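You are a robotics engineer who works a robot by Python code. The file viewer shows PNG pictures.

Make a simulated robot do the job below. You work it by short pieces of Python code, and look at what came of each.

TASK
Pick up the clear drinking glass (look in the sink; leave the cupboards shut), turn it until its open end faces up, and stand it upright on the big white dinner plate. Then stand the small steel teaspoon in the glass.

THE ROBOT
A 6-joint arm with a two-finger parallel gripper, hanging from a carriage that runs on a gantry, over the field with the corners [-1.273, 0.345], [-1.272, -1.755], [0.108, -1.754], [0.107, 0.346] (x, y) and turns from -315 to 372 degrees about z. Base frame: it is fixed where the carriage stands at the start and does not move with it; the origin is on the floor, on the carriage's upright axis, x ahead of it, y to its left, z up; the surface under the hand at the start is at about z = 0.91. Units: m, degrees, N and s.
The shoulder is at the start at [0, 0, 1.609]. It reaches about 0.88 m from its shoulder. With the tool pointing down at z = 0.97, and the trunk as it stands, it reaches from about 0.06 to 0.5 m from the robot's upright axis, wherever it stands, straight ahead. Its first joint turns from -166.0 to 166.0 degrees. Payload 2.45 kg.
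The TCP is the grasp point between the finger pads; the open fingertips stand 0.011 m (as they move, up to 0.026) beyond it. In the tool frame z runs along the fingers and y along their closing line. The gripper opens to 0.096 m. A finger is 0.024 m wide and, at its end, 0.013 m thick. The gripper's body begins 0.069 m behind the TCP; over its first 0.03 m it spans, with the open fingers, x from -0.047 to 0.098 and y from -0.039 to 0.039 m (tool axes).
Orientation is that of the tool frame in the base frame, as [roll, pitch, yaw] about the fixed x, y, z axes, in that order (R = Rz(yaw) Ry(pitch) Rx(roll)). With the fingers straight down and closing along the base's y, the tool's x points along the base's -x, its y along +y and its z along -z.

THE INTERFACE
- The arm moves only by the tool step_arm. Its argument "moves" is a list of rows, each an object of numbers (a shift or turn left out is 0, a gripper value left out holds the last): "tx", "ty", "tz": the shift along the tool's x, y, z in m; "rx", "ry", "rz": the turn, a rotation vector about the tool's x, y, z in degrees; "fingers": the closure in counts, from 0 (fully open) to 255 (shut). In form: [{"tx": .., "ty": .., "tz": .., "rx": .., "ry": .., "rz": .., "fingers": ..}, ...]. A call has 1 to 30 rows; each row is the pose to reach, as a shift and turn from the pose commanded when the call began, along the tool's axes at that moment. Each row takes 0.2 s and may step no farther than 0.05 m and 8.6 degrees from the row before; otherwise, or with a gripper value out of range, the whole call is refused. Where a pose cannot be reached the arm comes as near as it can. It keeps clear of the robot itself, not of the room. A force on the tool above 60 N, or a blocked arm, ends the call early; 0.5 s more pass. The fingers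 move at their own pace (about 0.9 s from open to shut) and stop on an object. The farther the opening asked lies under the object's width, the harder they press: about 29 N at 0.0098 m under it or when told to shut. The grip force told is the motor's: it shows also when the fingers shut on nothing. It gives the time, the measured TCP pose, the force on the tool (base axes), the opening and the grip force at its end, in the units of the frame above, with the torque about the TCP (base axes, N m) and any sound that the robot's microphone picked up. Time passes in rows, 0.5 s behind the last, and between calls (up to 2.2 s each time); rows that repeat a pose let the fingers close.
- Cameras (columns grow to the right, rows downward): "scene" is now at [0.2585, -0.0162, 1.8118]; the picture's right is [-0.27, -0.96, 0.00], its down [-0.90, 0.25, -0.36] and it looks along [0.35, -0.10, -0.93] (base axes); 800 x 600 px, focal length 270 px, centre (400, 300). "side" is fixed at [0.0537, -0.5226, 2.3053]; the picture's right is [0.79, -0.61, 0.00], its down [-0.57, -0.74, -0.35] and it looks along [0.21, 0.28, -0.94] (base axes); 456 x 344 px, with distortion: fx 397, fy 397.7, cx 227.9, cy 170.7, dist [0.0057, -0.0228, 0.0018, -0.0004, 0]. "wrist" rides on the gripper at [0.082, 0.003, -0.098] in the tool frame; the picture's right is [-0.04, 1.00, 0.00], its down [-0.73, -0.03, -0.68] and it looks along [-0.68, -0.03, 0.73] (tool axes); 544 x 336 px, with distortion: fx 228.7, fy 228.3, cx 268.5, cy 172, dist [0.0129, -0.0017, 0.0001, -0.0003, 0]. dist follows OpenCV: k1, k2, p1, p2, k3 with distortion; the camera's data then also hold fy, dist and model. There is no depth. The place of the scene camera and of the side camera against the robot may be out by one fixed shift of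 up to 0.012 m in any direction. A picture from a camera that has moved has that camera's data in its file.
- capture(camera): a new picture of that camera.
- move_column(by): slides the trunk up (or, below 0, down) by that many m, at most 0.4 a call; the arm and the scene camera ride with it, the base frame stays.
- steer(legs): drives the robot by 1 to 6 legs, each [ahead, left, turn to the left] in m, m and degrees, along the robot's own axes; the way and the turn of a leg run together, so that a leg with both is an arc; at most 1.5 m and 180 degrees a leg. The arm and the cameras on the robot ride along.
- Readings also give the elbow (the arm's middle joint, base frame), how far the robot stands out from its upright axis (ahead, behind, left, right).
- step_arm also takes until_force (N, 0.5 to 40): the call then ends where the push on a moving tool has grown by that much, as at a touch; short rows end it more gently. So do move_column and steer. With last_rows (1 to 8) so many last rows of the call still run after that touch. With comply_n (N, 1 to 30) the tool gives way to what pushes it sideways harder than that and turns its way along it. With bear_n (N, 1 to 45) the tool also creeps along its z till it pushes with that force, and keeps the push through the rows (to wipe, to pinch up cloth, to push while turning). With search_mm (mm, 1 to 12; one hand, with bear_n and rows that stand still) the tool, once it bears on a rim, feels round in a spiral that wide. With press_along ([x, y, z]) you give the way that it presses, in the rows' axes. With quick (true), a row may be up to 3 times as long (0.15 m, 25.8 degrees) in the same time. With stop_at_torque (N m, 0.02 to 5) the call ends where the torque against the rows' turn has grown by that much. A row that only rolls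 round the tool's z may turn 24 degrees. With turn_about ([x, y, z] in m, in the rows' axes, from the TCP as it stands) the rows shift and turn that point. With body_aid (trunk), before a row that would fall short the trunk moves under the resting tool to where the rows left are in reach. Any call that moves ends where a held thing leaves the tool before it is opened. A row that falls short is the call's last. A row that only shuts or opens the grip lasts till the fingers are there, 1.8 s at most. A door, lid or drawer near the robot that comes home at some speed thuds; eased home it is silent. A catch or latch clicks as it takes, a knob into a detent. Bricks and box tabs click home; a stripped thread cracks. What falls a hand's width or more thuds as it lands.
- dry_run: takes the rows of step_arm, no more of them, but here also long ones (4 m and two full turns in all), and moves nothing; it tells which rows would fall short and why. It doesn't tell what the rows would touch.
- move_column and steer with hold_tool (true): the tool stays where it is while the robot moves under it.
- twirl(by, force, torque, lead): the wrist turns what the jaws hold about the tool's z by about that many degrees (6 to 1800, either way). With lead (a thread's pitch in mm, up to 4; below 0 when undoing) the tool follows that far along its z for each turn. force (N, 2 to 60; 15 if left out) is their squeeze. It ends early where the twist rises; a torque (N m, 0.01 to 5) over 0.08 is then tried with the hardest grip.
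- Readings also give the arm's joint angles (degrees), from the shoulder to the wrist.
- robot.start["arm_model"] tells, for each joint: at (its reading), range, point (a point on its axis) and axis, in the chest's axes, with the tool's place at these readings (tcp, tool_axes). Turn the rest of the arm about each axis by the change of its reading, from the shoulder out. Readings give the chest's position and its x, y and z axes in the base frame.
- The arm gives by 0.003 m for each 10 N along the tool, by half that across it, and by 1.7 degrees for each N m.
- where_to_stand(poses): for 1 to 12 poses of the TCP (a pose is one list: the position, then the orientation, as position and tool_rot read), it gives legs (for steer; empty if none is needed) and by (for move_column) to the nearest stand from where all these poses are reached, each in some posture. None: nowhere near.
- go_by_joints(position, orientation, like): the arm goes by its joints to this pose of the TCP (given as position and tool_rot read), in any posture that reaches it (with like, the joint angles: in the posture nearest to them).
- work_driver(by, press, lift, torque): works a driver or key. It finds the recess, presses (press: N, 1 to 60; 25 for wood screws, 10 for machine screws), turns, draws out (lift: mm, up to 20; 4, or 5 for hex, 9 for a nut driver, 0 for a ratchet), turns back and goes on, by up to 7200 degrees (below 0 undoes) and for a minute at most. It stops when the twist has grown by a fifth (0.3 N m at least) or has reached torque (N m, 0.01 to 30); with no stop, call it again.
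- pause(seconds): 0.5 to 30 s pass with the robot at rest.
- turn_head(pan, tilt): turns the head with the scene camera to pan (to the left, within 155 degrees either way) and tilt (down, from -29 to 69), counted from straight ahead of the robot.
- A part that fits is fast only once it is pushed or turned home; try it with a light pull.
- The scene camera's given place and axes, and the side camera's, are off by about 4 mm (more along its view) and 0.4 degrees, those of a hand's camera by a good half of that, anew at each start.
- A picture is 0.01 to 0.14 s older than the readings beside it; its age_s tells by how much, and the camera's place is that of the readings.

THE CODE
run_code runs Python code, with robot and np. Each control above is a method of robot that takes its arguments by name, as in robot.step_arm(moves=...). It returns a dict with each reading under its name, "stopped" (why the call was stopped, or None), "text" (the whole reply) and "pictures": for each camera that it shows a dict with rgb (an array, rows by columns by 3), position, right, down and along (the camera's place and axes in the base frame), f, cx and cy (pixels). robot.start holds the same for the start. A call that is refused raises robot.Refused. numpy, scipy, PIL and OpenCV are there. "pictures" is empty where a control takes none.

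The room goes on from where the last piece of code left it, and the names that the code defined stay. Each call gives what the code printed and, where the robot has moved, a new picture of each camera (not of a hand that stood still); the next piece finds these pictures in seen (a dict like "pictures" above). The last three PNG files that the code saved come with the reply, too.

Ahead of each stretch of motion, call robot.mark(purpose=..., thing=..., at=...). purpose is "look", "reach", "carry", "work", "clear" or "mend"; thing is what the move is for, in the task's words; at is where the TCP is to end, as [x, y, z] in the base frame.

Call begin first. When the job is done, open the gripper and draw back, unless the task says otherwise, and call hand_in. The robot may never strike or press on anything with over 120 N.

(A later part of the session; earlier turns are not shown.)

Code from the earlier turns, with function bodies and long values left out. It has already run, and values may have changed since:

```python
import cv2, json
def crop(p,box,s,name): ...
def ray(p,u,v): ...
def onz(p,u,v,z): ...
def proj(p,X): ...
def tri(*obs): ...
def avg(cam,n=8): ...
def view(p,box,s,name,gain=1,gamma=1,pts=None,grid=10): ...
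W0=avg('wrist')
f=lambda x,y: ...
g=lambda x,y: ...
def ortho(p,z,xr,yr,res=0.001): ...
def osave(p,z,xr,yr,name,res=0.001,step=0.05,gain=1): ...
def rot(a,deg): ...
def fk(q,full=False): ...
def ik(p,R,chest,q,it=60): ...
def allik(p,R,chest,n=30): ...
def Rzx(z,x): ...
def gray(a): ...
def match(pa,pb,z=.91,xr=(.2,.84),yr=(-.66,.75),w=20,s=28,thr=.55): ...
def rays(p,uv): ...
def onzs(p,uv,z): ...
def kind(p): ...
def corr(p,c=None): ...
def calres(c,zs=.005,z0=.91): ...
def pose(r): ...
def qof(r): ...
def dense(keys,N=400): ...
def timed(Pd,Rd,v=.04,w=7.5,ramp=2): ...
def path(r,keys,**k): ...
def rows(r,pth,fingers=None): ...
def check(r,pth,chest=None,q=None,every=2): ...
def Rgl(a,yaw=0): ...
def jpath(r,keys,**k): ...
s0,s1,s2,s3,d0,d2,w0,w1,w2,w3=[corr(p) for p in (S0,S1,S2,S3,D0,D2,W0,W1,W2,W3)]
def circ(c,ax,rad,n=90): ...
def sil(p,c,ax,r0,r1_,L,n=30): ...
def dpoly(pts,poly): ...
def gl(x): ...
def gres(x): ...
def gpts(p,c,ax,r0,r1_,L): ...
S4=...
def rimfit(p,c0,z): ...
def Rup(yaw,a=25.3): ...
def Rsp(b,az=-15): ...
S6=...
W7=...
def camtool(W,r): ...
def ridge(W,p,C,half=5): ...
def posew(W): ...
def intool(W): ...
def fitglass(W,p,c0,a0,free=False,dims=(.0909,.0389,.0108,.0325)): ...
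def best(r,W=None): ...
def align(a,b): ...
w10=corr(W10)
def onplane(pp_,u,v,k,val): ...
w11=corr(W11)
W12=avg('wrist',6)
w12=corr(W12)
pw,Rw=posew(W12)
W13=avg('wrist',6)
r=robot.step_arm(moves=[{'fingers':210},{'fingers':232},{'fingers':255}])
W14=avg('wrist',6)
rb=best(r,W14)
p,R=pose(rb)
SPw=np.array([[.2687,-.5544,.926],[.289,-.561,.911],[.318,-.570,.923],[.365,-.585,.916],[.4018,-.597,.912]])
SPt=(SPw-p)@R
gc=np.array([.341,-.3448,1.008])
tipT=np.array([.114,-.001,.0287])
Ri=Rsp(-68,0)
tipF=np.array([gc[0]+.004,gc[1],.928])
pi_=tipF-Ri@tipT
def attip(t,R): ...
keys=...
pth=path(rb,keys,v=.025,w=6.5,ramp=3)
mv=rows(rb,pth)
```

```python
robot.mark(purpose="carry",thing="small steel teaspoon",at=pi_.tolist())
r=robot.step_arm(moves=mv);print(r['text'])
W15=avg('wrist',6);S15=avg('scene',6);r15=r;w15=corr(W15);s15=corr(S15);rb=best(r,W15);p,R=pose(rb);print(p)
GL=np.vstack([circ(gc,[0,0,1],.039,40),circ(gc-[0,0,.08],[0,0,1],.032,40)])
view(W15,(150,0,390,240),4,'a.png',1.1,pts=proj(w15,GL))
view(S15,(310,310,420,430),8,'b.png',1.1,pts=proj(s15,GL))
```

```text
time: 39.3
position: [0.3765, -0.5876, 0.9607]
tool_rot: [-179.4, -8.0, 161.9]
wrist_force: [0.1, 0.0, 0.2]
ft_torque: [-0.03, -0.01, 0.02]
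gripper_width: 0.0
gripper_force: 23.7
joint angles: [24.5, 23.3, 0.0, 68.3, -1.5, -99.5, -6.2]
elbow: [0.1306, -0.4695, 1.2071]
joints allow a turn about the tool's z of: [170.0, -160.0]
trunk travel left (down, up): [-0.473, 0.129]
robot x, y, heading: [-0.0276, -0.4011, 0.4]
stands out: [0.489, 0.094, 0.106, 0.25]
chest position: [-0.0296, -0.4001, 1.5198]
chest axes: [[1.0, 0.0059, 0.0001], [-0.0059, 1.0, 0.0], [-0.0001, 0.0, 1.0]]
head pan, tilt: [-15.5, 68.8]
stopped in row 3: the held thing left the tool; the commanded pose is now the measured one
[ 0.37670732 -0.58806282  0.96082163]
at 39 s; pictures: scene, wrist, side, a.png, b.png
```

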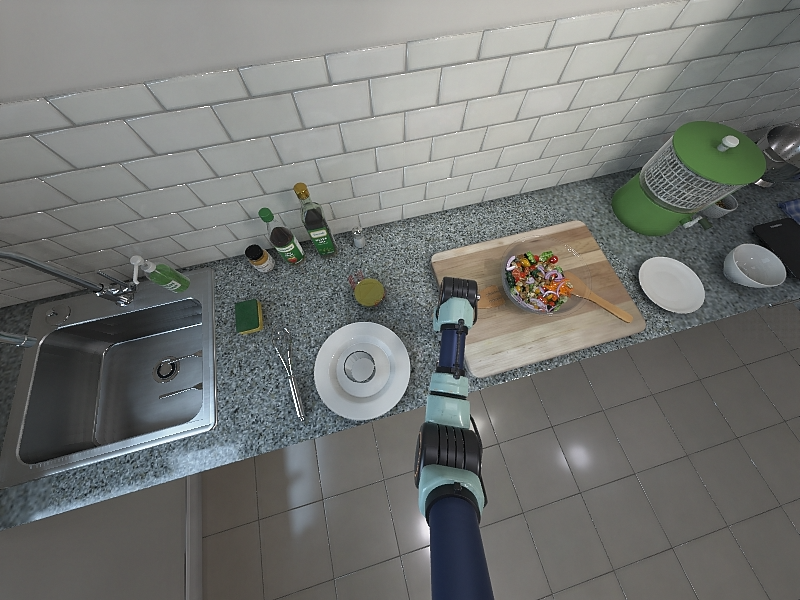

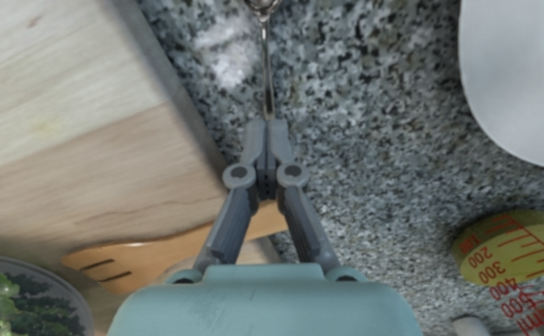

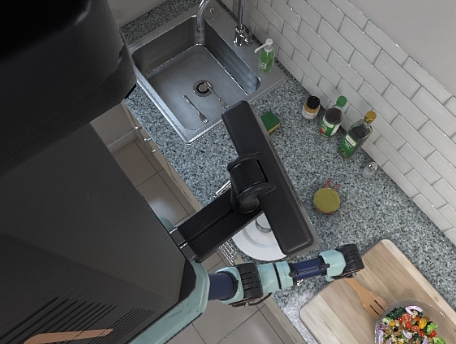

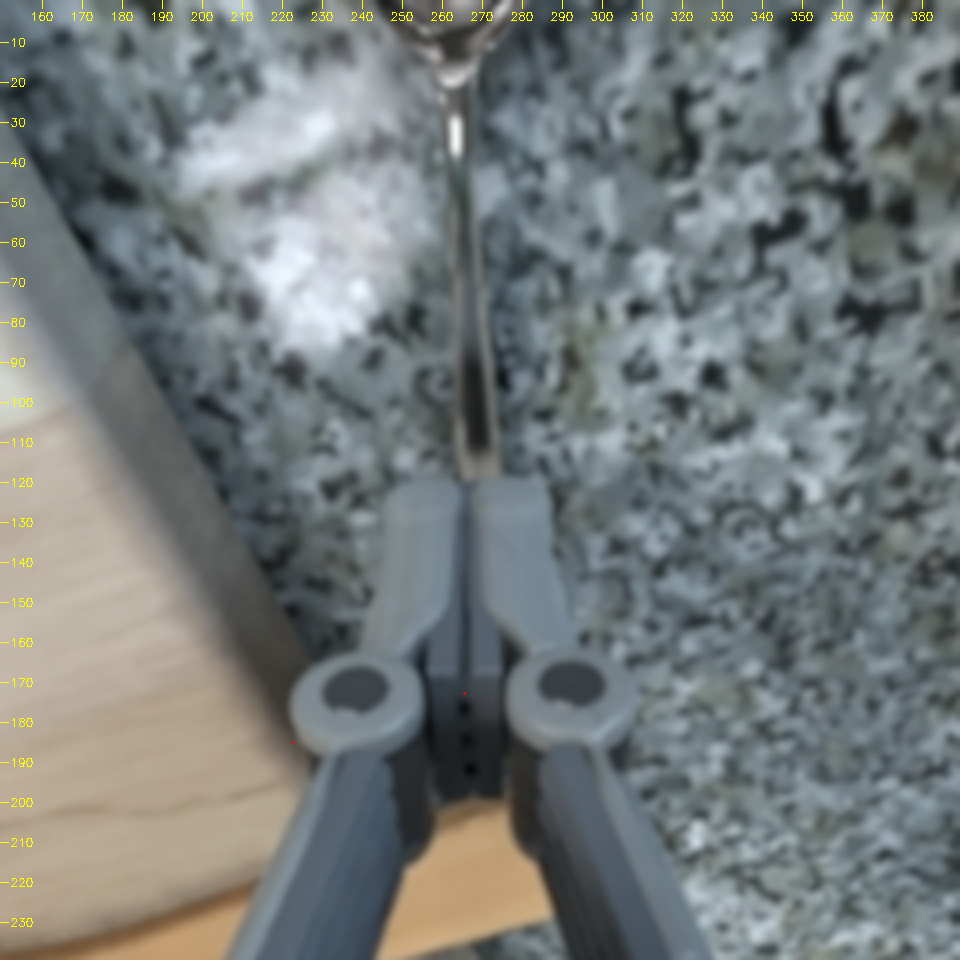

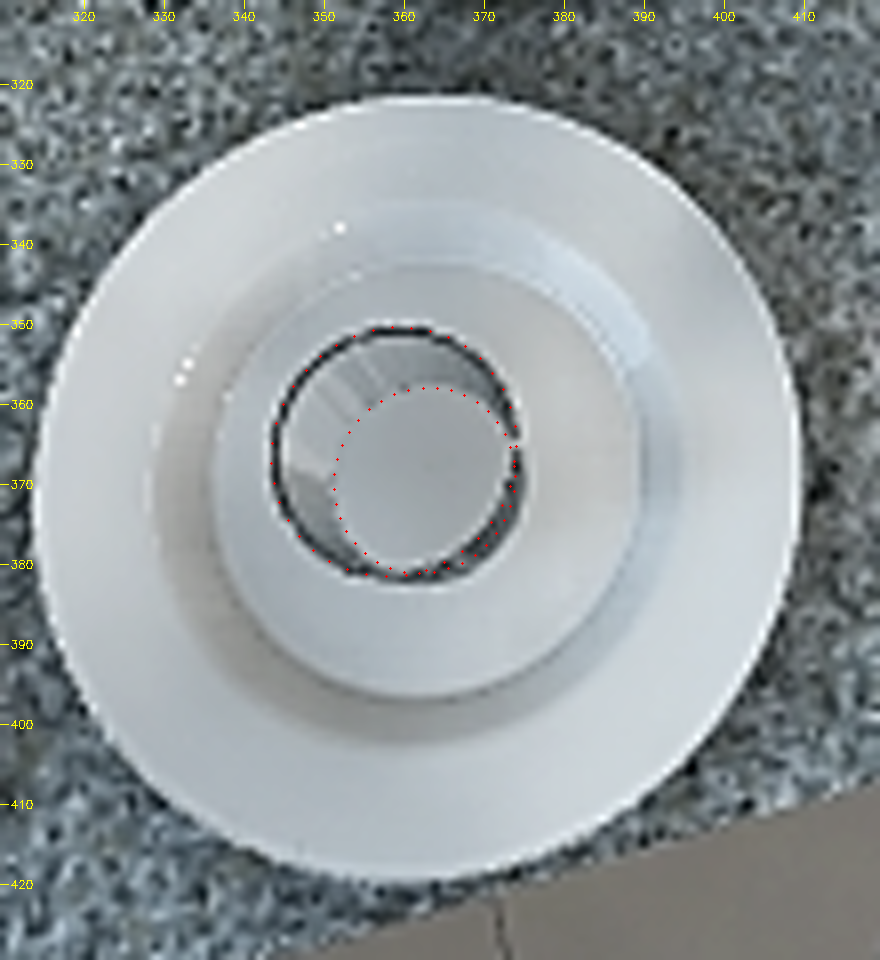

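```python
def centre(pv,z=.914):
    xr,yr=(.19,.36),(-.62,-.55);A=ortho(pv,z,xr,yr,.0005).astype(float);c_=cv2.GaussianBlur((A[...,0]-A[...,2])/(A.sum(2)+60),(0,0),sigmaX=1.5,sigmaY=5);out=[]
    for x in np.arange(.26,.331,.01):
        row=c_[int((xr[1]-x)/.0005)];row=row-np.median(row);k=30+row[30:120].argmax();w=np.clip(row[k-14:k+15]-.3*row[k],0,None);out.append(yr[1]-.0005*(k+(w*np.arange(-14,15)).sum()/w.sum()))
    return np.array(out)
xs=np.arange(.26,.331,.01)
n=np.array([np.sin(np.radians(16)),np.cos(np.radians(16)),0]);P0=np.array([.314,-.5897,0])
for nm,pv in dict(s0=s0,s1=s1,s2=s2,s3=s3,s4=corr(S4),s6=corr(S6)).items():
    ys=centre(pv);Z=[]
    for x,y in zip(xs,ys):
        o=pv['position'];d=np.array([x,y,.914])-o;Z.append((o+d*((P0-o)@n)/(d@n))[2])
    print(nm,(np.array(Z)*1000-910).round(1))
print('from end mm',((.339-xs)/.961*1000).round())
print('d2',centre(d2).round(4),'w10',centre(w10,.917).round(4))
w13=corr(W13)
print('end',tri((w12,269.3,161.5),(w13,269.5,170.7),(w11,291,216)))
for u0,u1,v in [(264,272,40),(264,272.5,70),(263.5,273.3,100),(262.5,274.5,120),(261.7,275.7,140),(262,276.5,155),(263,276,165)]:
    z=np.interp(v,[25,170],[.924,.912]);a_,b_=onz(w13,u0,v,z),onz(w13,u1,v,z);print(v,np.linalg.norm(a_-b_).round(4),np.linalg.norm((a_+b_)/2-onz(w13,269.5,170.7,.912)).round(3))
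view(W14,(225,105,310,210),10,'a.png',1.4)
view(W0,(125,120,205,230),9,'b.png',1.4)
view(W7,(165,115,235,215),10,'c.png',1.2)
```

```text
s0 [17.9 13.3 10.5  8.3  6.1  4.7  1.9 -0.1]
s1 [15.5 13.  28.1  8.9  5.7  4.4  0.7 -1.1]
s2 [15.8 12.4 11.   8.3  6.   4.   1.4 -1.5]
s3 [14.8 12.2 11.7  8.4  5.6  4.1  1.5  1. ]
s4 [15.2 12.6 11.6  8.6  5.9  4.3  1.7  1.1]
s6 [15.4 12.2 22.3  8.2  5.7  4.3  1.6  1.2]
from end mm [82. 72. 61. 51. 41. 30. 20.  9.]
d2 [-0.5749 -0.5773 -0.5804 -0.5828 -0.5862 -0.5895 -0.5911 -0.5939] w10 [-0.5746 -0.6057 -0.604  -0.5832 -0.5857 -0.5889 -0.5914 -0.5933]
end (array([ 0.4039, -0.5973,  0.9103]), [0.0011, 0.001, 0.0007])
40 0.0038 0.084
70 0.0044 0.07
100 0.0056 0.053
120 0.0073 0.04
140 0.0091 0.026
155 0.0099 0.014
165 0.0092 0.005
at 39 s; pictures: a.png, b.png, c.png
```

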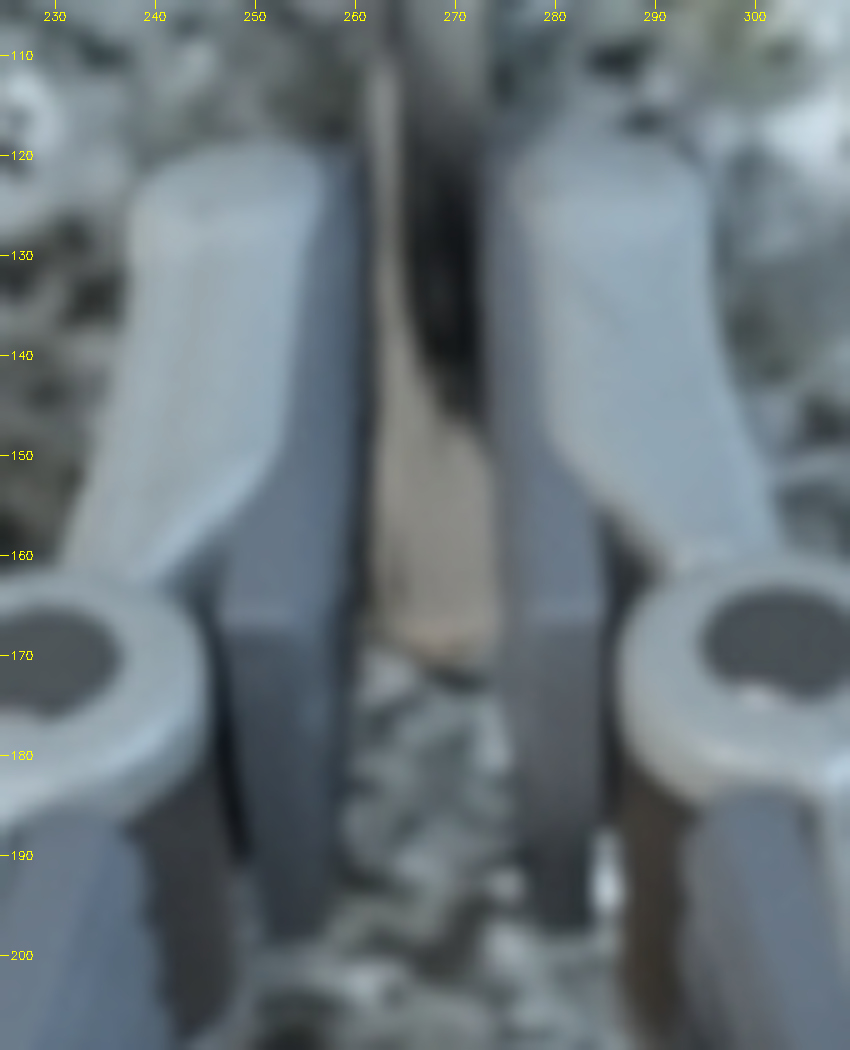

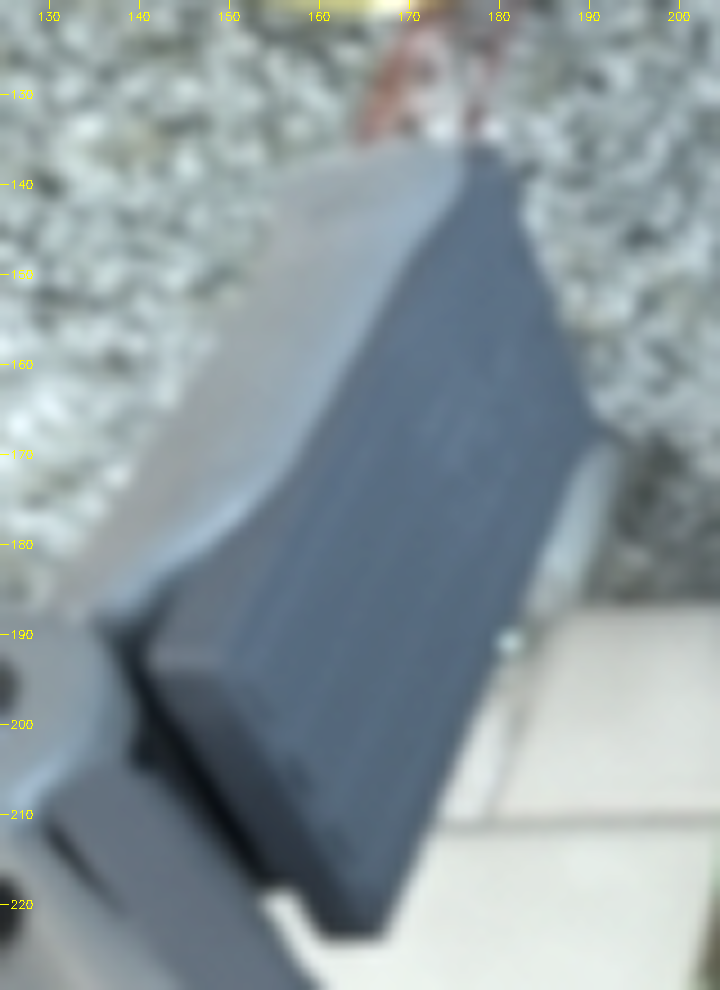

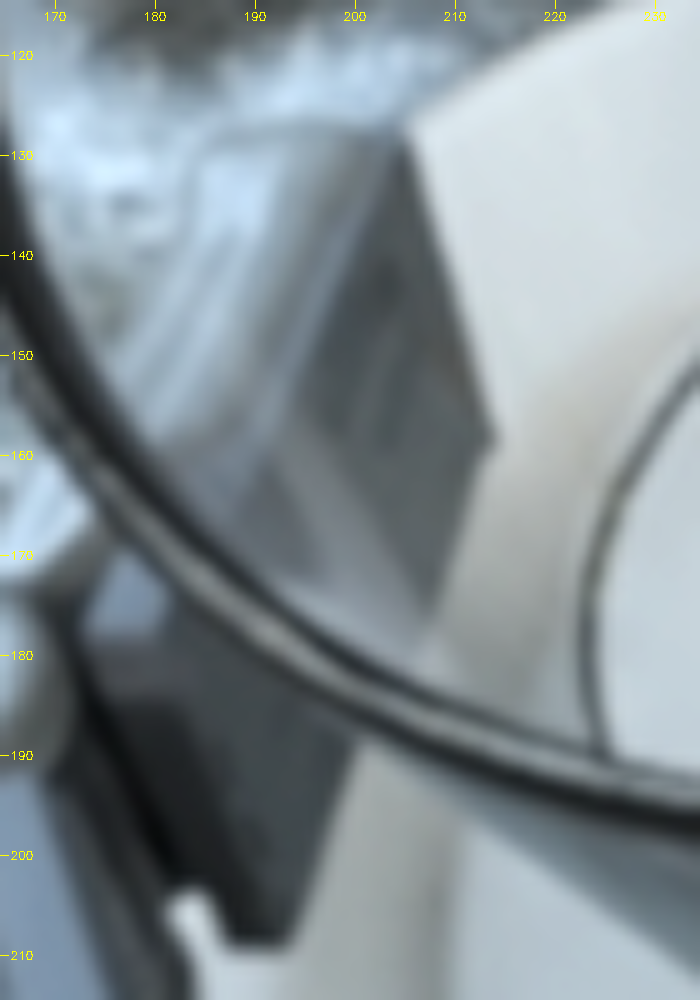

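```python
A_,B_=onz(w15,263.7,33,.925),onz(w15,269.3,115,.9145);print(A_,B_,'bowl root now',onz(w15,263,19,.922),'before',onz(w12,266,7,.922),onz(w13,266,5,.922))
dirh=(B_-A_)*[1,1,0];dirh/=np.linalg.norm(dirh);az=np.degrees(np.arctan2(dirh[1],dirh[0]))
endp=B_+dirh*((np.array([.402,-.597,0])-B_)@dirh);Rs=Rsp(3,az);sg=endp-dirh*.043+Rs[:,1]*.001;sg[2]=.9112;pt=sg-Rs[:,2]*.026;print(az,endp,pt)
pth=path(rb,[(pt+[0,0,.008],Rs)],v=.006,w=2,ramp=1)
robot.mark(purpose="mend",thing="small steel teaspoon",at=pt.tolist())
r=robot.step_arm(moves=rows(rb,pth,fingers=188));print(r['text'])
W16=avg('wrist',6);r16=r;print(pose(best(r,W16))[0])
view(W16,(170,0,370,240),4,'a.png',1.1)
```

```text
[ 0.319737   -0.56992554  0.925     ] [ 0.36797937 -0.58489826  0.9145    ] bowl root now [ 0.31374294 -0.56809544  0.922     ] before [ 0.3112381 -0.5639672  0.922    ] [ 0.31328064 -0.56452811  0.922     ]
-17.242487219343513 [ 0.4024368  -0.59559262  0.9145    ] [ 0.36296527 -0.582295    0.93716437]
time: 40.7
position: [0.3625, -0.5819, 0.9443]
tool_rot: [179.9, -3.0, 162.9]
wrist_force: [-0.1, 0.6, -0.6]
ft_torque: [0.0, -0.03, 0.01]
gripper_width: 0.0249
gripper_force: 0.1
joint angles: [25.2, 17.2, 0.0, 74.8, -0.3, -94.9, -7.8]
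elbow: [0.0955, -0.4587, 1.1895]
joints allow a turn about the tool's z of: [180.0, -160.0]
trunk travel left (down, up): [-0.473, 0.129]
robot x, y, heading: [-0.0276, -0.4011, 0.4]
stands out: [0.454, 0.094, 0.106, 0.24]
chest position: [-0.0298, -0.4001, 1.5198]
chest axes: [[1.0, 0.0059, -0.0002], [-0.0059, 1.0, 0.0], [0.0002, 0.0, 1.0]]
head pan, tilt: [-15.5, 68.8]
[ 0.3624652  -0.58206663  0.9443863 ]
at 41 s; pictures: scene, wrist, side, a.png
```

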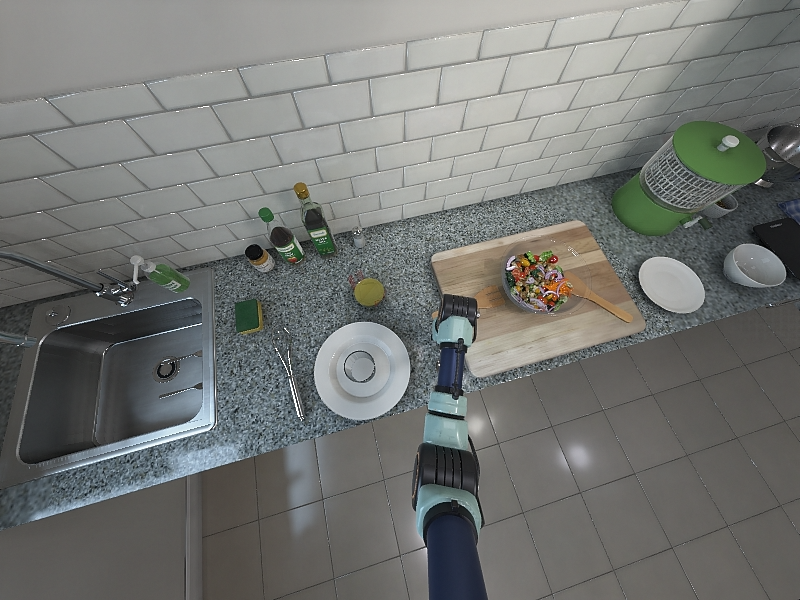

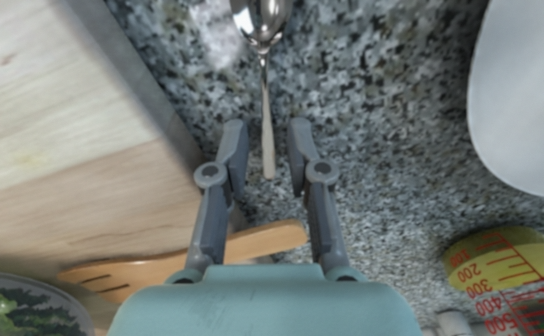

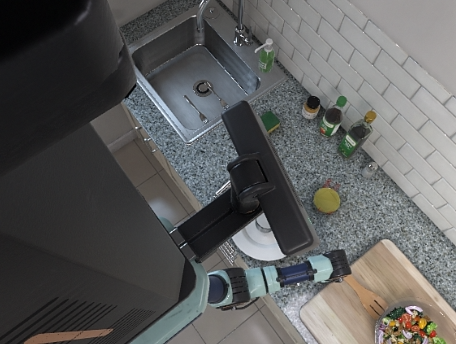

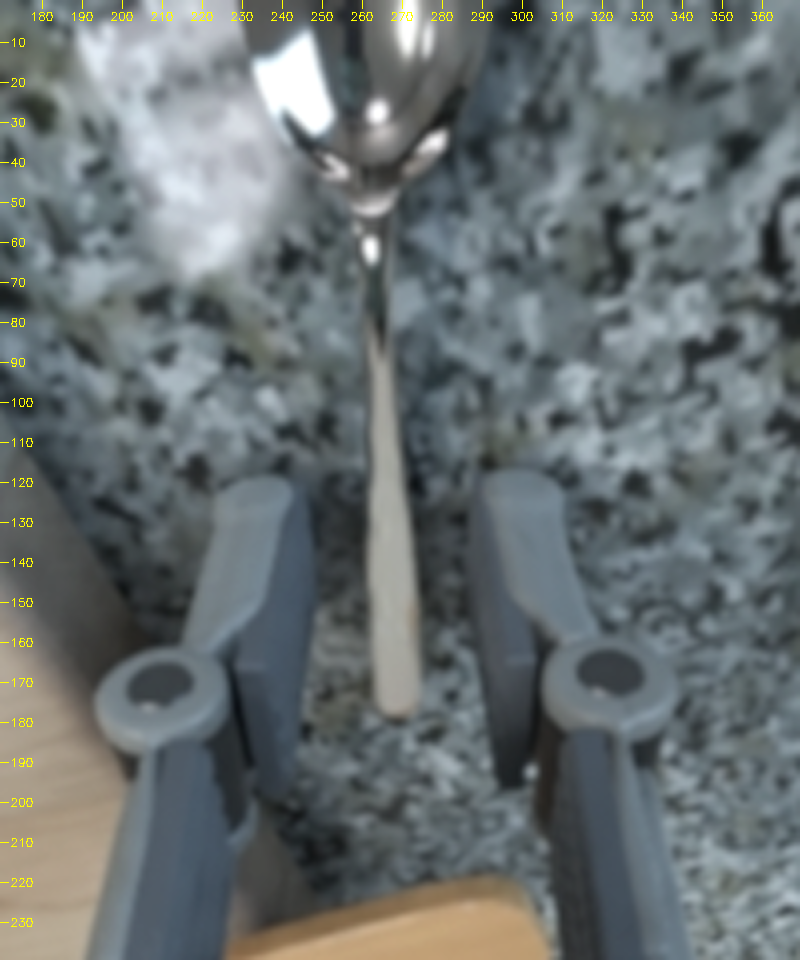

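```python
p,R=pose(r)
robot.mark(purpose="mend",thing="small steel teaspoon",at=pt.tolist())
r=robot.step_arm(moves=rows(r,[(p-[0,0,.0015*i],R) for i in range(1,10)]),until_force=3);print(r['stopped'],r['position'],r['wrist_force'])
if r['stopped'] and r['position'][2]<.9395:
    r=robot.step_arm(moves=[{'tz':.0012,'fingers':205},{'tz':.0017,'fingers':228},{'tz':.0017,'fingers':255}]);print(r['text'])
W17=avg('wrist',6);r17=r;print(pose(best(r,W17))[0])
view(W17,(170,0,370,240),4,'a.png',1.1)
```

```text
stopped in row 7: the force on the tool changed by as much as was asked; the commanded pose now lies on the row's line, as far along as the tool got [0.3638, -0.5837, 0.9357] [-0.7, -0.4, 0.3]
time: 43.8
position: [0.3642, -0.5824, 0.935]
tool_rot: [-180.0, -3.0, 162.8]
wrist_force: [-0.9, -0.5, 2.6]
ft_torque: [-0.01, -0.02, 0.0]
gripper_width: 0.0083
gripper_force: 28.4
joint angles: [25.1, 17.2, 0.0, 73.3, -0.4, -93.4, -7.7]
elbow: [0.098, -0.4583, 1.1906]
joints allow a turn about the tool's z of: [180.0, -160.0]
trunk travel left (down, up): [-0.473, 0.129]
robot x, y, heading: [-0.0276, -0.4011, 0.4]
stands out: [0.453, 0.094, 0.106, 0.239]
chest position: [-0.0296, -0.4003, 1.5198]
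chest axes: [[1.0, 0.0059, 0.0001], [-0.0059, 1.0, -0.0002], [-0.0001, 0.0002, 1.0]]
head pan, tilt: [-15.5, 68.8]
[ 0.36357458 -0.58258224  0.9362742 ]
at 44 s; pictures: scene, wrist, side, a.png
```

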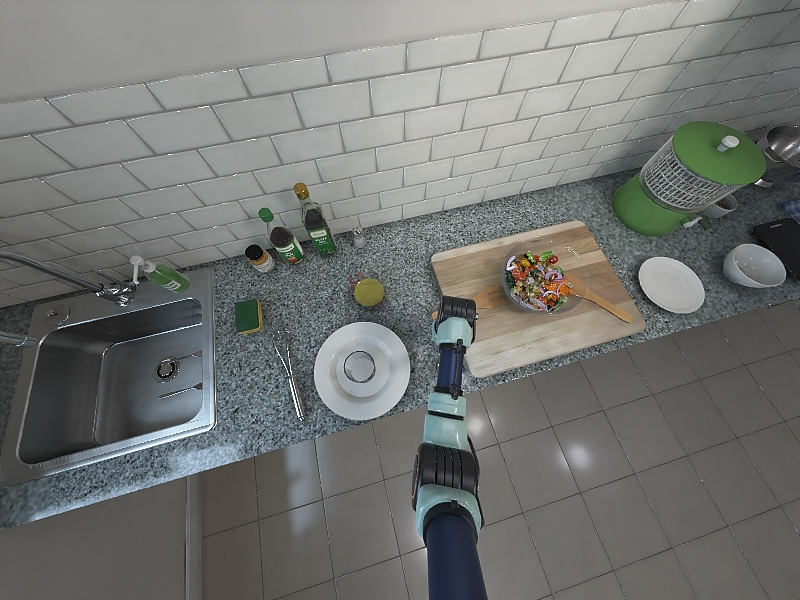

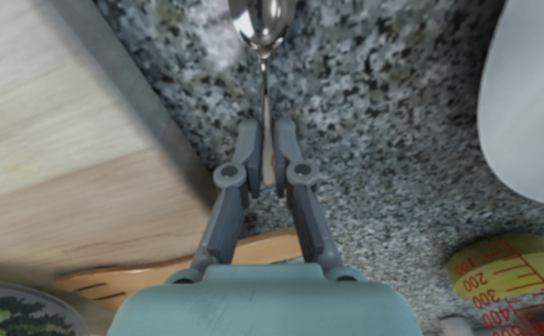

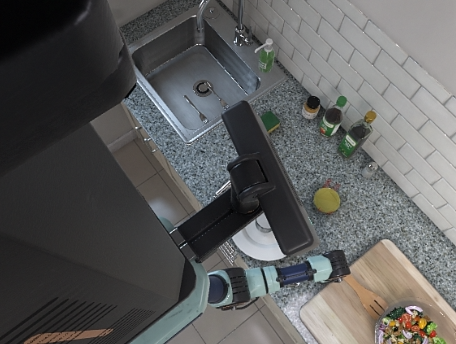

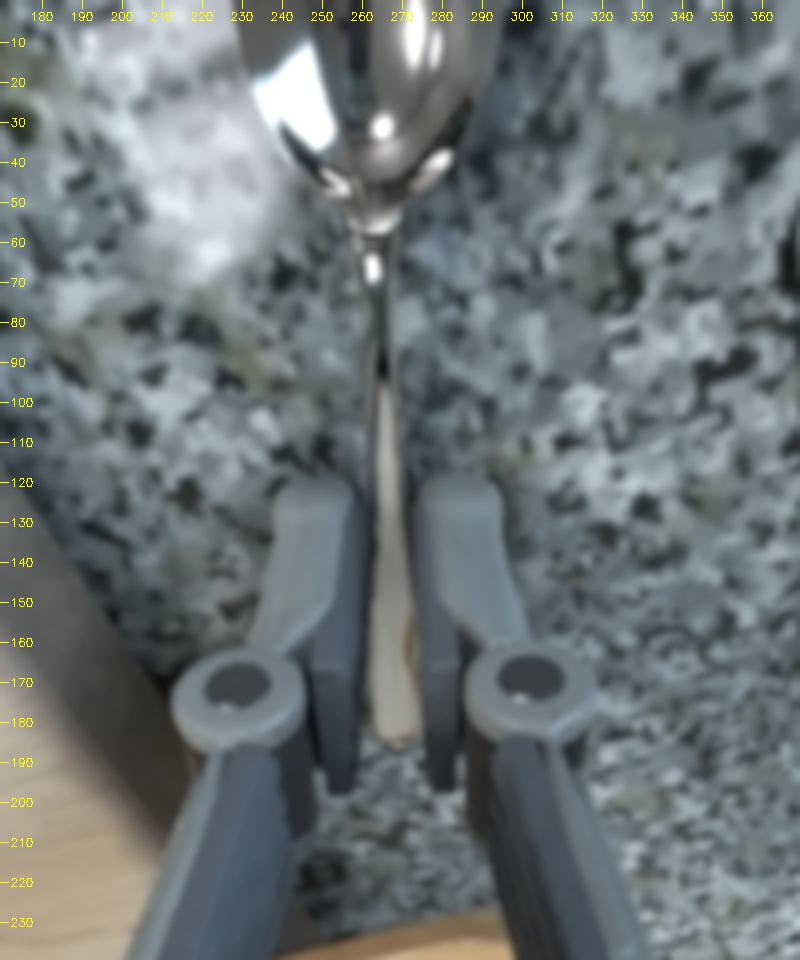

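```python
rb=best(r,W17);p,R=pose(rb);w17=corr(W17);pw,Rw=posew(W17)
for n_,(u,v,z) in dict(root=(263,57,.922),end=(268.5,186,.9115)).items():
    X=onz(w17,u,v,z);print(n_,X.round(4),(Rw.T@(X-pw)).round(4))
robot.mark(purpose="carry",thing="small steel teaspoon",at=[.36,-.344,1.03])
r=robot.step_arm(moves=rows(rb,[(p+[-.1*z,0,z],R) for z in (.002,.005,.010,.016,.022,.026)]));print(r['text'])
W18=avg('wrist',6);r18=r
view(W18,(170,0,370,240),4,'a.png',1.1)
```

```text
root [ 0.3153 -0.5679  0.922 ] [ 0.0498 -0.0004  0.017 ]
end [ 0.405  -0.5973  0.9115] [-0.045  -0.002   0.0226]
time: 45.5
position: [0.3612, -0.5817, 0.9615]
tool_rot: [179.9, -3.0, 162.8]
wrist_force: [-0.3, 1.2, -1.0]
ft_torque: [-0.03, -0.01, 0.0]
gripper_width: 0.0083
gripper_force: 28.4
joint angles: [25.3, 16.6, 0.0, 78.9, -0.3, -98.3, -7.9]
elbow: [0.0939, -0.4578, 1.1922]
joints allow a turn about the tool's z of: [180.0, -160.0]
trunk travel left (down, up): [-0.473, 0.129]
robot x, y, heading: [-0.0276, -0.4011, 0.4]
stands out: [0.451, 0.094, 0.106, 0.24]
chest position: [-0.0297, -0.4001, 1.5198]
chest axes: [[1.0, 0.0059, 0.0], [-0.0059, 1.0, 0.0], [0.0, 0.0, 1.0]]
head pan, tilt: [-15.5, 68.8]
at 45 s; pictures: scene, wrist, side, a.png
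```

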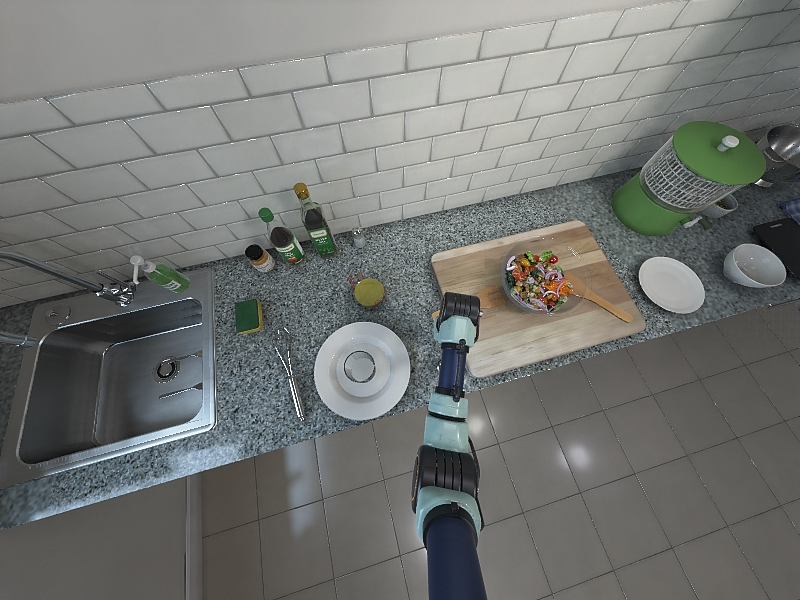

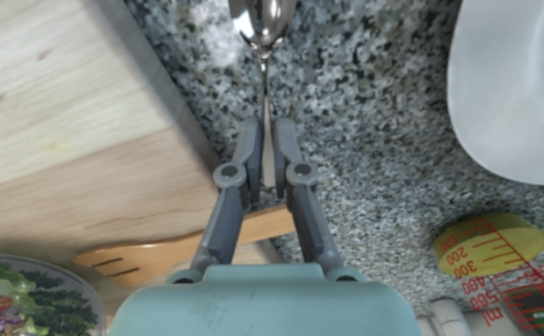

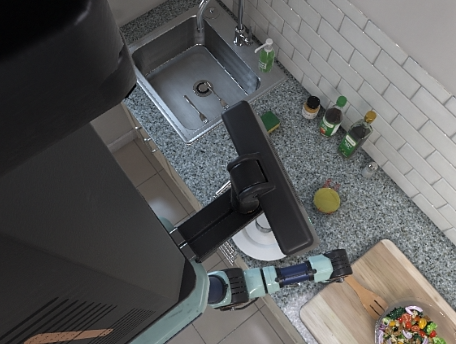

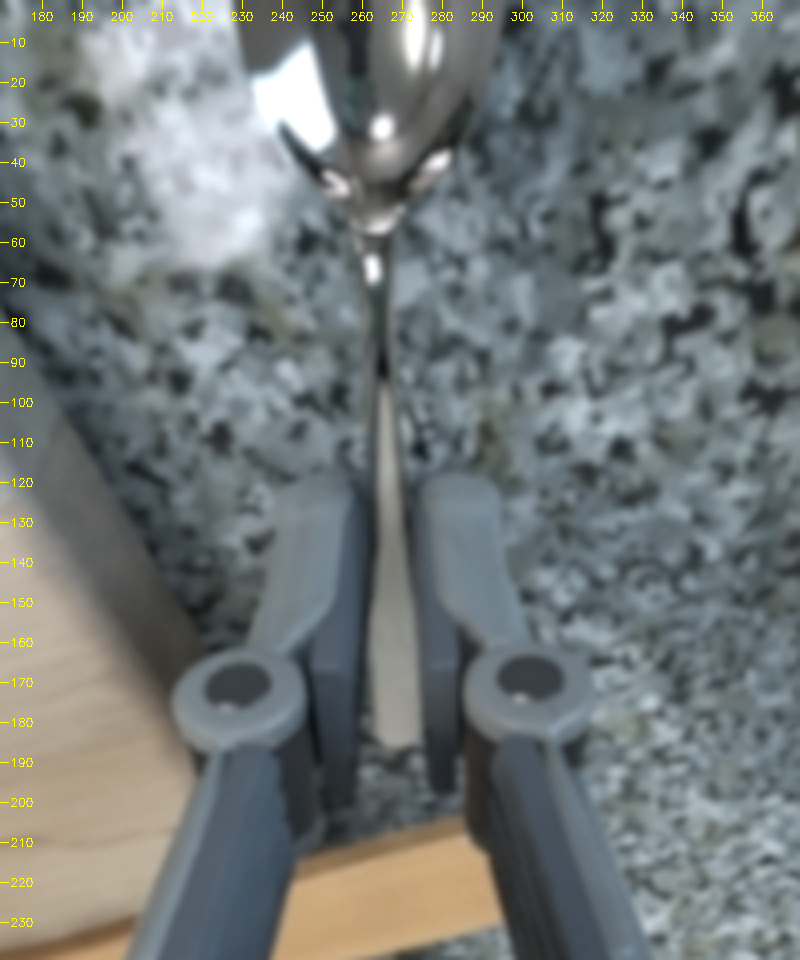

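```python
rb=best(r,W18);p,R=pose(rb)
tipT=np.array([.095,.0005,.0155]);Ri=Rsp(-75,0);tipF=np.array([gc[0]-.007,gc[1],.928]);pi_=tipF-Ri@tipT;print(pi_)
keys=[attip([.285,-.52,.98],Rsp(-22,-14)),attip([.32,-.425,1.028],Rsp(-60,-4)),attip([tipF[0],tipF[1],1.026],Ri)]
pth=path(rb,keys,v=.022,w=5.5,ramp=3);check(rb,pth,every=4)
mv=rows(rb,pth);t=robot.dry_run(moves=mv+rows(rb,[(pi_,Ri)]))['text'];print(t)
if 'would fall short' not in t:
    robot.mark(purpose="carry",thing="small steel teaspoon",at=pi_.tolist())
    r=robot.step_arm(moves=mv);print(r['text'])
    W19=avg('wrist',6);S19=avg('scene',6);r19=r;w19=corr(W19);s19=corr(S19);rb=best(r,W19);p,R=pose(rb);print(p)
    view(W19,(150,0,390,240),4,'a.png',1.1,pts=proj(w19,GL))
    view(S19,(310,310,420,430),8,'b.png',1.1,pts=proj(s19,GL))
```

```text
[ 0.34361596 -0.3453      1.02377465]
0 [ 0.361 -0.581  0.966] q [ 25.  16.  81.  -0. -98.  -8.] err 0.0000 elb [ 0.09 -0.45  1.19] wr [ 0.367 -0.582  1.187] cam [ 0.285 -0.557  1.066]
4 [ 0.364 -0.554  1.013] q [ 22.   4. 103.   2. -92.  -7.] err 0.0000 elb [ 0.03 -0.42  1.17] wr [ 0.307 -0.537  1.226] cam [ 0.263 -0.526  1.085]
8 [ 0.363 -0.506  1.072] q [ 18.  -9. 122.   5. -77.  -6.] err 0.0000 elb [-0.05 -0.39  1.16] wr [ 0.233 -0.484  1.25 ] cam [ 0.241 -0.483  1.102]
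12 [ 0.355 -0.44   1.116] q [  7. -22. 130.   3. -51.  -3.] err 0.0000 elb [-0.13 -0.39  1.18] wr [ 0.17  -0.425  1.237] cam [ 0.229 -0.429  1.101]
16 [ 0.346 -0.361  1.122] q [-14. -28. 125. -31. -28.  33.] err 0.0000 elb [-0.16 -0.43  1.19] wr [ 0.134 -0.358  1.189] cam [ 0.227 -0.36   1.073]
18 [ 0.344 -0.345  1.122] q [-19. -29. 123. -44. -27.  45.] err 0.0000 elb [-0.16 -0.44  1.19] wr [ 0.13  -0.345  1.179] cam [ 0.228 -0.345  1.068]
every row is in reach
time: 49.7
position: [0.3441, -0.346, 1.1215]
tool_rot: [179.1, 74.7, 179.2]
wrist_force: [-1.1, -0.4, 0.1]
ft_torque: [-0.02, 0.02, 0.0]
gripper_width: 0.0083
gripper_force: 29.1
joint angles: [-18.7, -28.7, 0.0, 123.4, -43.3, -27.4, 45.3]
elbow: [-0.1569, -0.4428, 1.1907]
joints allow a turn about the tool's z of: [120.0, -220.0]
trunk travel left (down, up): [-0.473, 0.129]
robot x, y, heading: [-0.0276, -0.4011, 0.4]
stands out: [0.401, 0.201, 0.111, 0.125]
chest position: [-0.0297, -0.4001, 1.5198]
chest axes: [[1.0, 0.0059, 0.0], [-0.0059, 1.0, 0.0], [0.0, 0.0, 1.0]]
head pan, tilt: [-15.5, 68.8]
[ 0.34304151 -0.34442302  1.12126457]
at 50 s; pictures: scene, wrist, side, a.png, b.png
```

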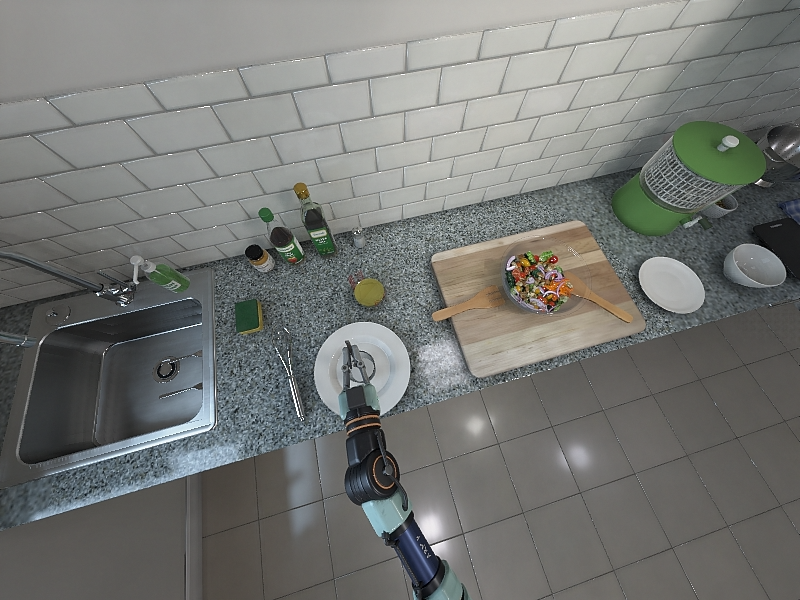

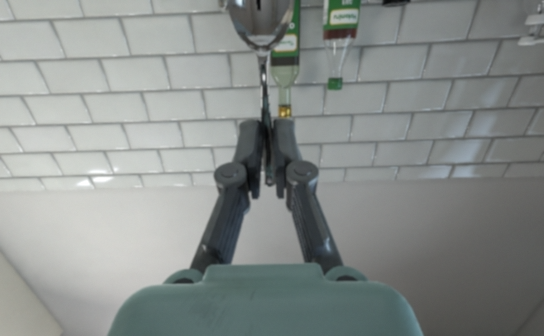

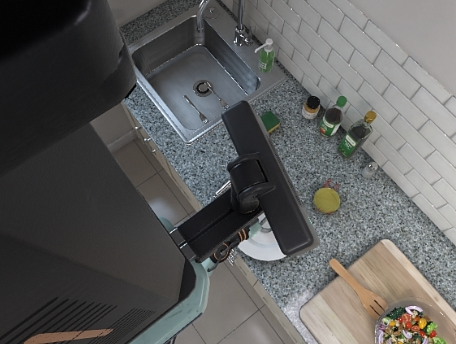

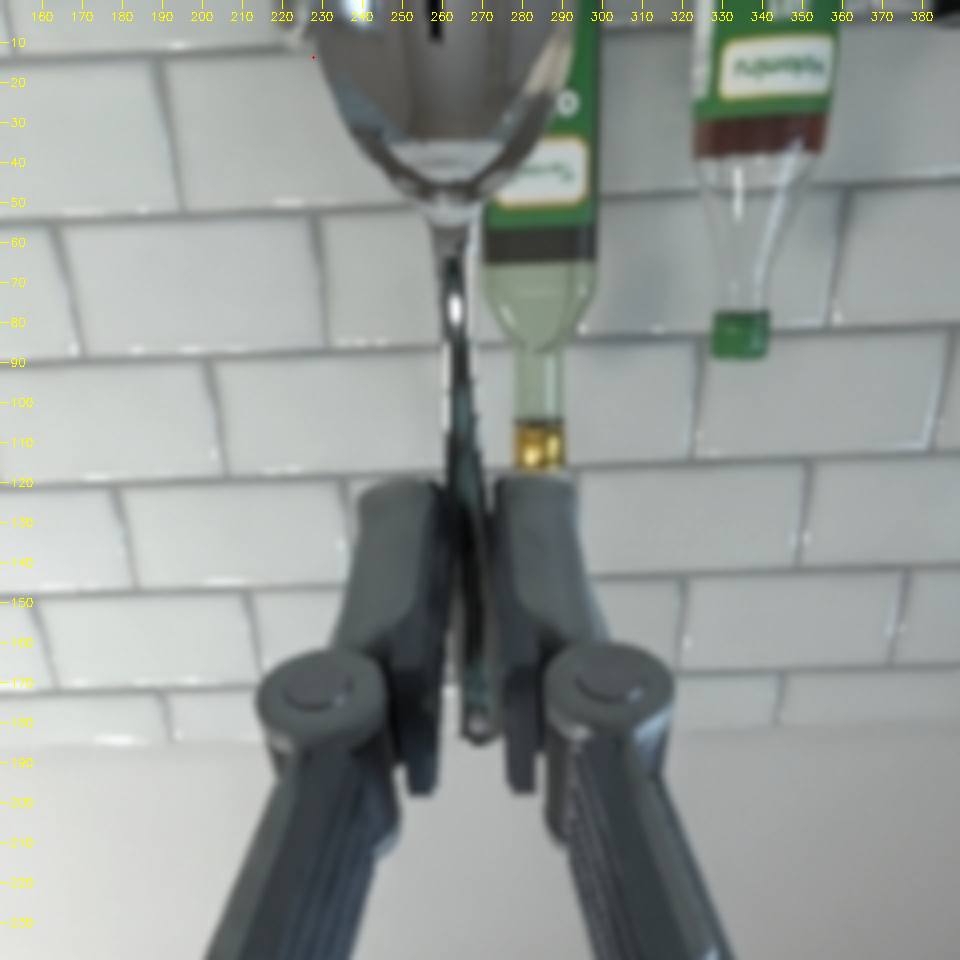

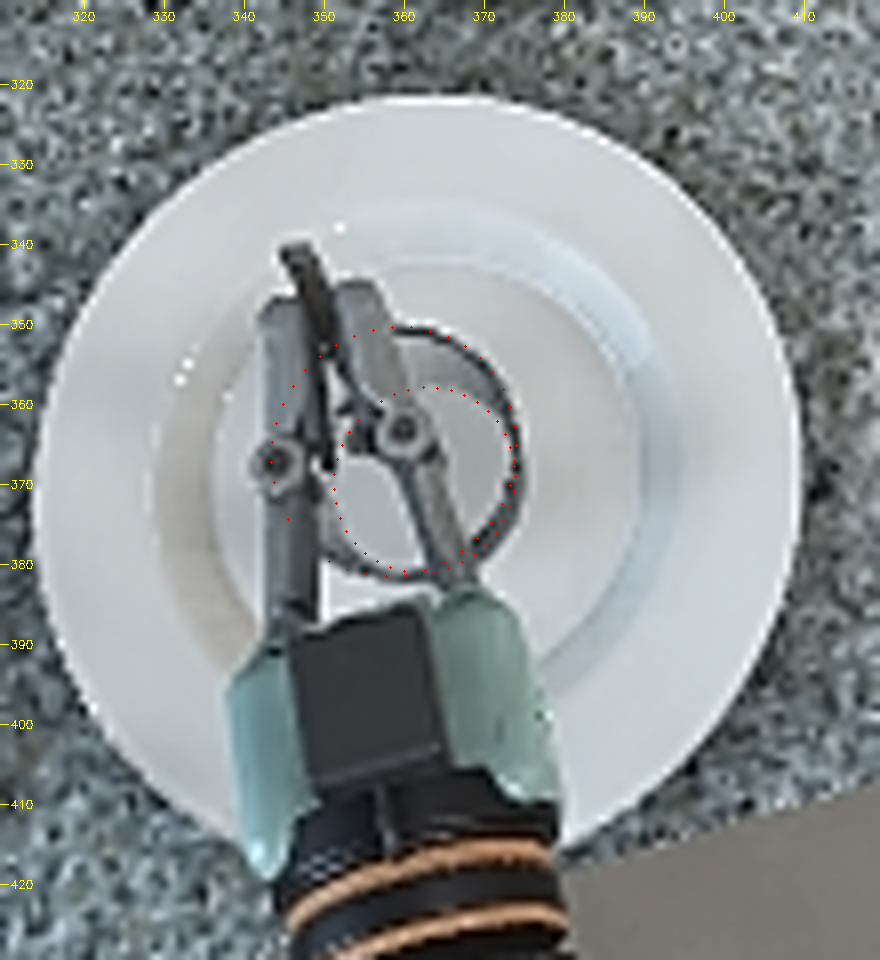

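```python
pth=path(rb,[(pi_+[0,0,.013],Ri)],v=.014,ramp=2);check(rb,pth+[(pi_,Ri)],every=2)
mv=rows(rb,pth);t=robot.dry_run(moves=mv+rows(rb,[(pi_-[0,0,.006],Ri)]))['text'];print(t)
if 'would fall short' not in t:
    robot.mark(purpose="carry",thing="small steel teaspoon",at=pi_.tolist())
    r=robot.step_arm(moves=mv);print(r['text'])
    W20=avg('wrist',6);S20=avg('scene',6);r20=r;w20=corr(W20);s20=corr(S20);rb=best(r,W20);p,R=pose(rb);print(p)
    view(W20,(120,0,420,220),3.5,'a.png',1.1,pts=proj(w20,GL),grid=20)
    view(S20,(310,310,420,430),8,'b.png',1.1,pts=proj(s20,GL))
```

```text
0 [ 0.343 -0.344  1.117] q [-19. -29. 122. -45. -27.  47.] err 0.0000 elb [-0.16 -0.45  1.19] wr [ 0.129 -0.344  1.175] cam [ 0.227 -0.344  1.064]
2 [ 0.343 -0.345  1.097] q [-19. -28. 118. -50. -24.  53.] err 0.0000 elb [-0.16 -0.44  1.19] wr [ 0.129 -0.345  1.155] cam [ 0.227 -0.344  1.044]
4 [ 0.343 -0.345  1.073] q [-19. -28. 113. -59. -22.  62.] err 0.0000 elb [-0.15 -0.44  1.19] wr [ 0.129 -0.345  1.131] cam [ 0.227 -0.345  1.019]
6 [ 0.344 -0.345  1.049] q [-19. -27. 108. -69. -20.  73.] err 0.0000 elb [-0.15 -0.44  1.19] wr [ 0.13  -0.345  1.106] cam [ 0.228 -0.345  0.995]
8 [ 0.344 -0.345  1.037] q [-19. -26. 106. -75. -19.  79.] err 0.0000 elb [-0.15 -0.44  1.19] wr [ 0.13  -0.345  1.094] cam [ 0.228 -0.345  0.983]
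9 [ 0.344 -0.345  1.024] q [-19. -26. 103. -81. -19.  86.] err 0.0000 elb [-0.14 -0.44  1.18] wr [ 0.13  -0.345  1.081] cam [ 0.228 -0.345  0.97 ]
every row is in reach
time: 51.7
position: [0.3448, -0.3477, 1.0378]
tool_rot: [-179.0, 74.8, -179.1]
wrist_force: [-0.5, -0.2, -0.7]
ft_torque: [0.02, 0.04, 0.01]
gripper_width: 0.0083
gripper_force: 29.2
joint angles: [-17.8, -26.2, 0.0, 105.9, -72.7, -18.5, 76.5]
elbow: [-0.1453, -0.4408, 1.1848]
joints allow a turn about the tool's z of: [90.0, -250.0]
trunk travel left (down, up): [-0.473, 0.129]
robot x, y, heading: [-0.0276, -0.4011, 0.4]
stands out: [0.403, 0.186, 0.106, 0.125]
chest position: [-0.0296, -0.4001, 1.5198]
chest axes: [[1.0, 0.0059, 0.0], [-0.0059, 1.0, 0.0], [0.0, 0.0, 1.0]]
head pan, tilt: [-15.5, 68.8]
[ 0.34407061 -0.34810276  1.03726901]
at 52 s; pictures: scene, wrist, side, a.png, b.png
```

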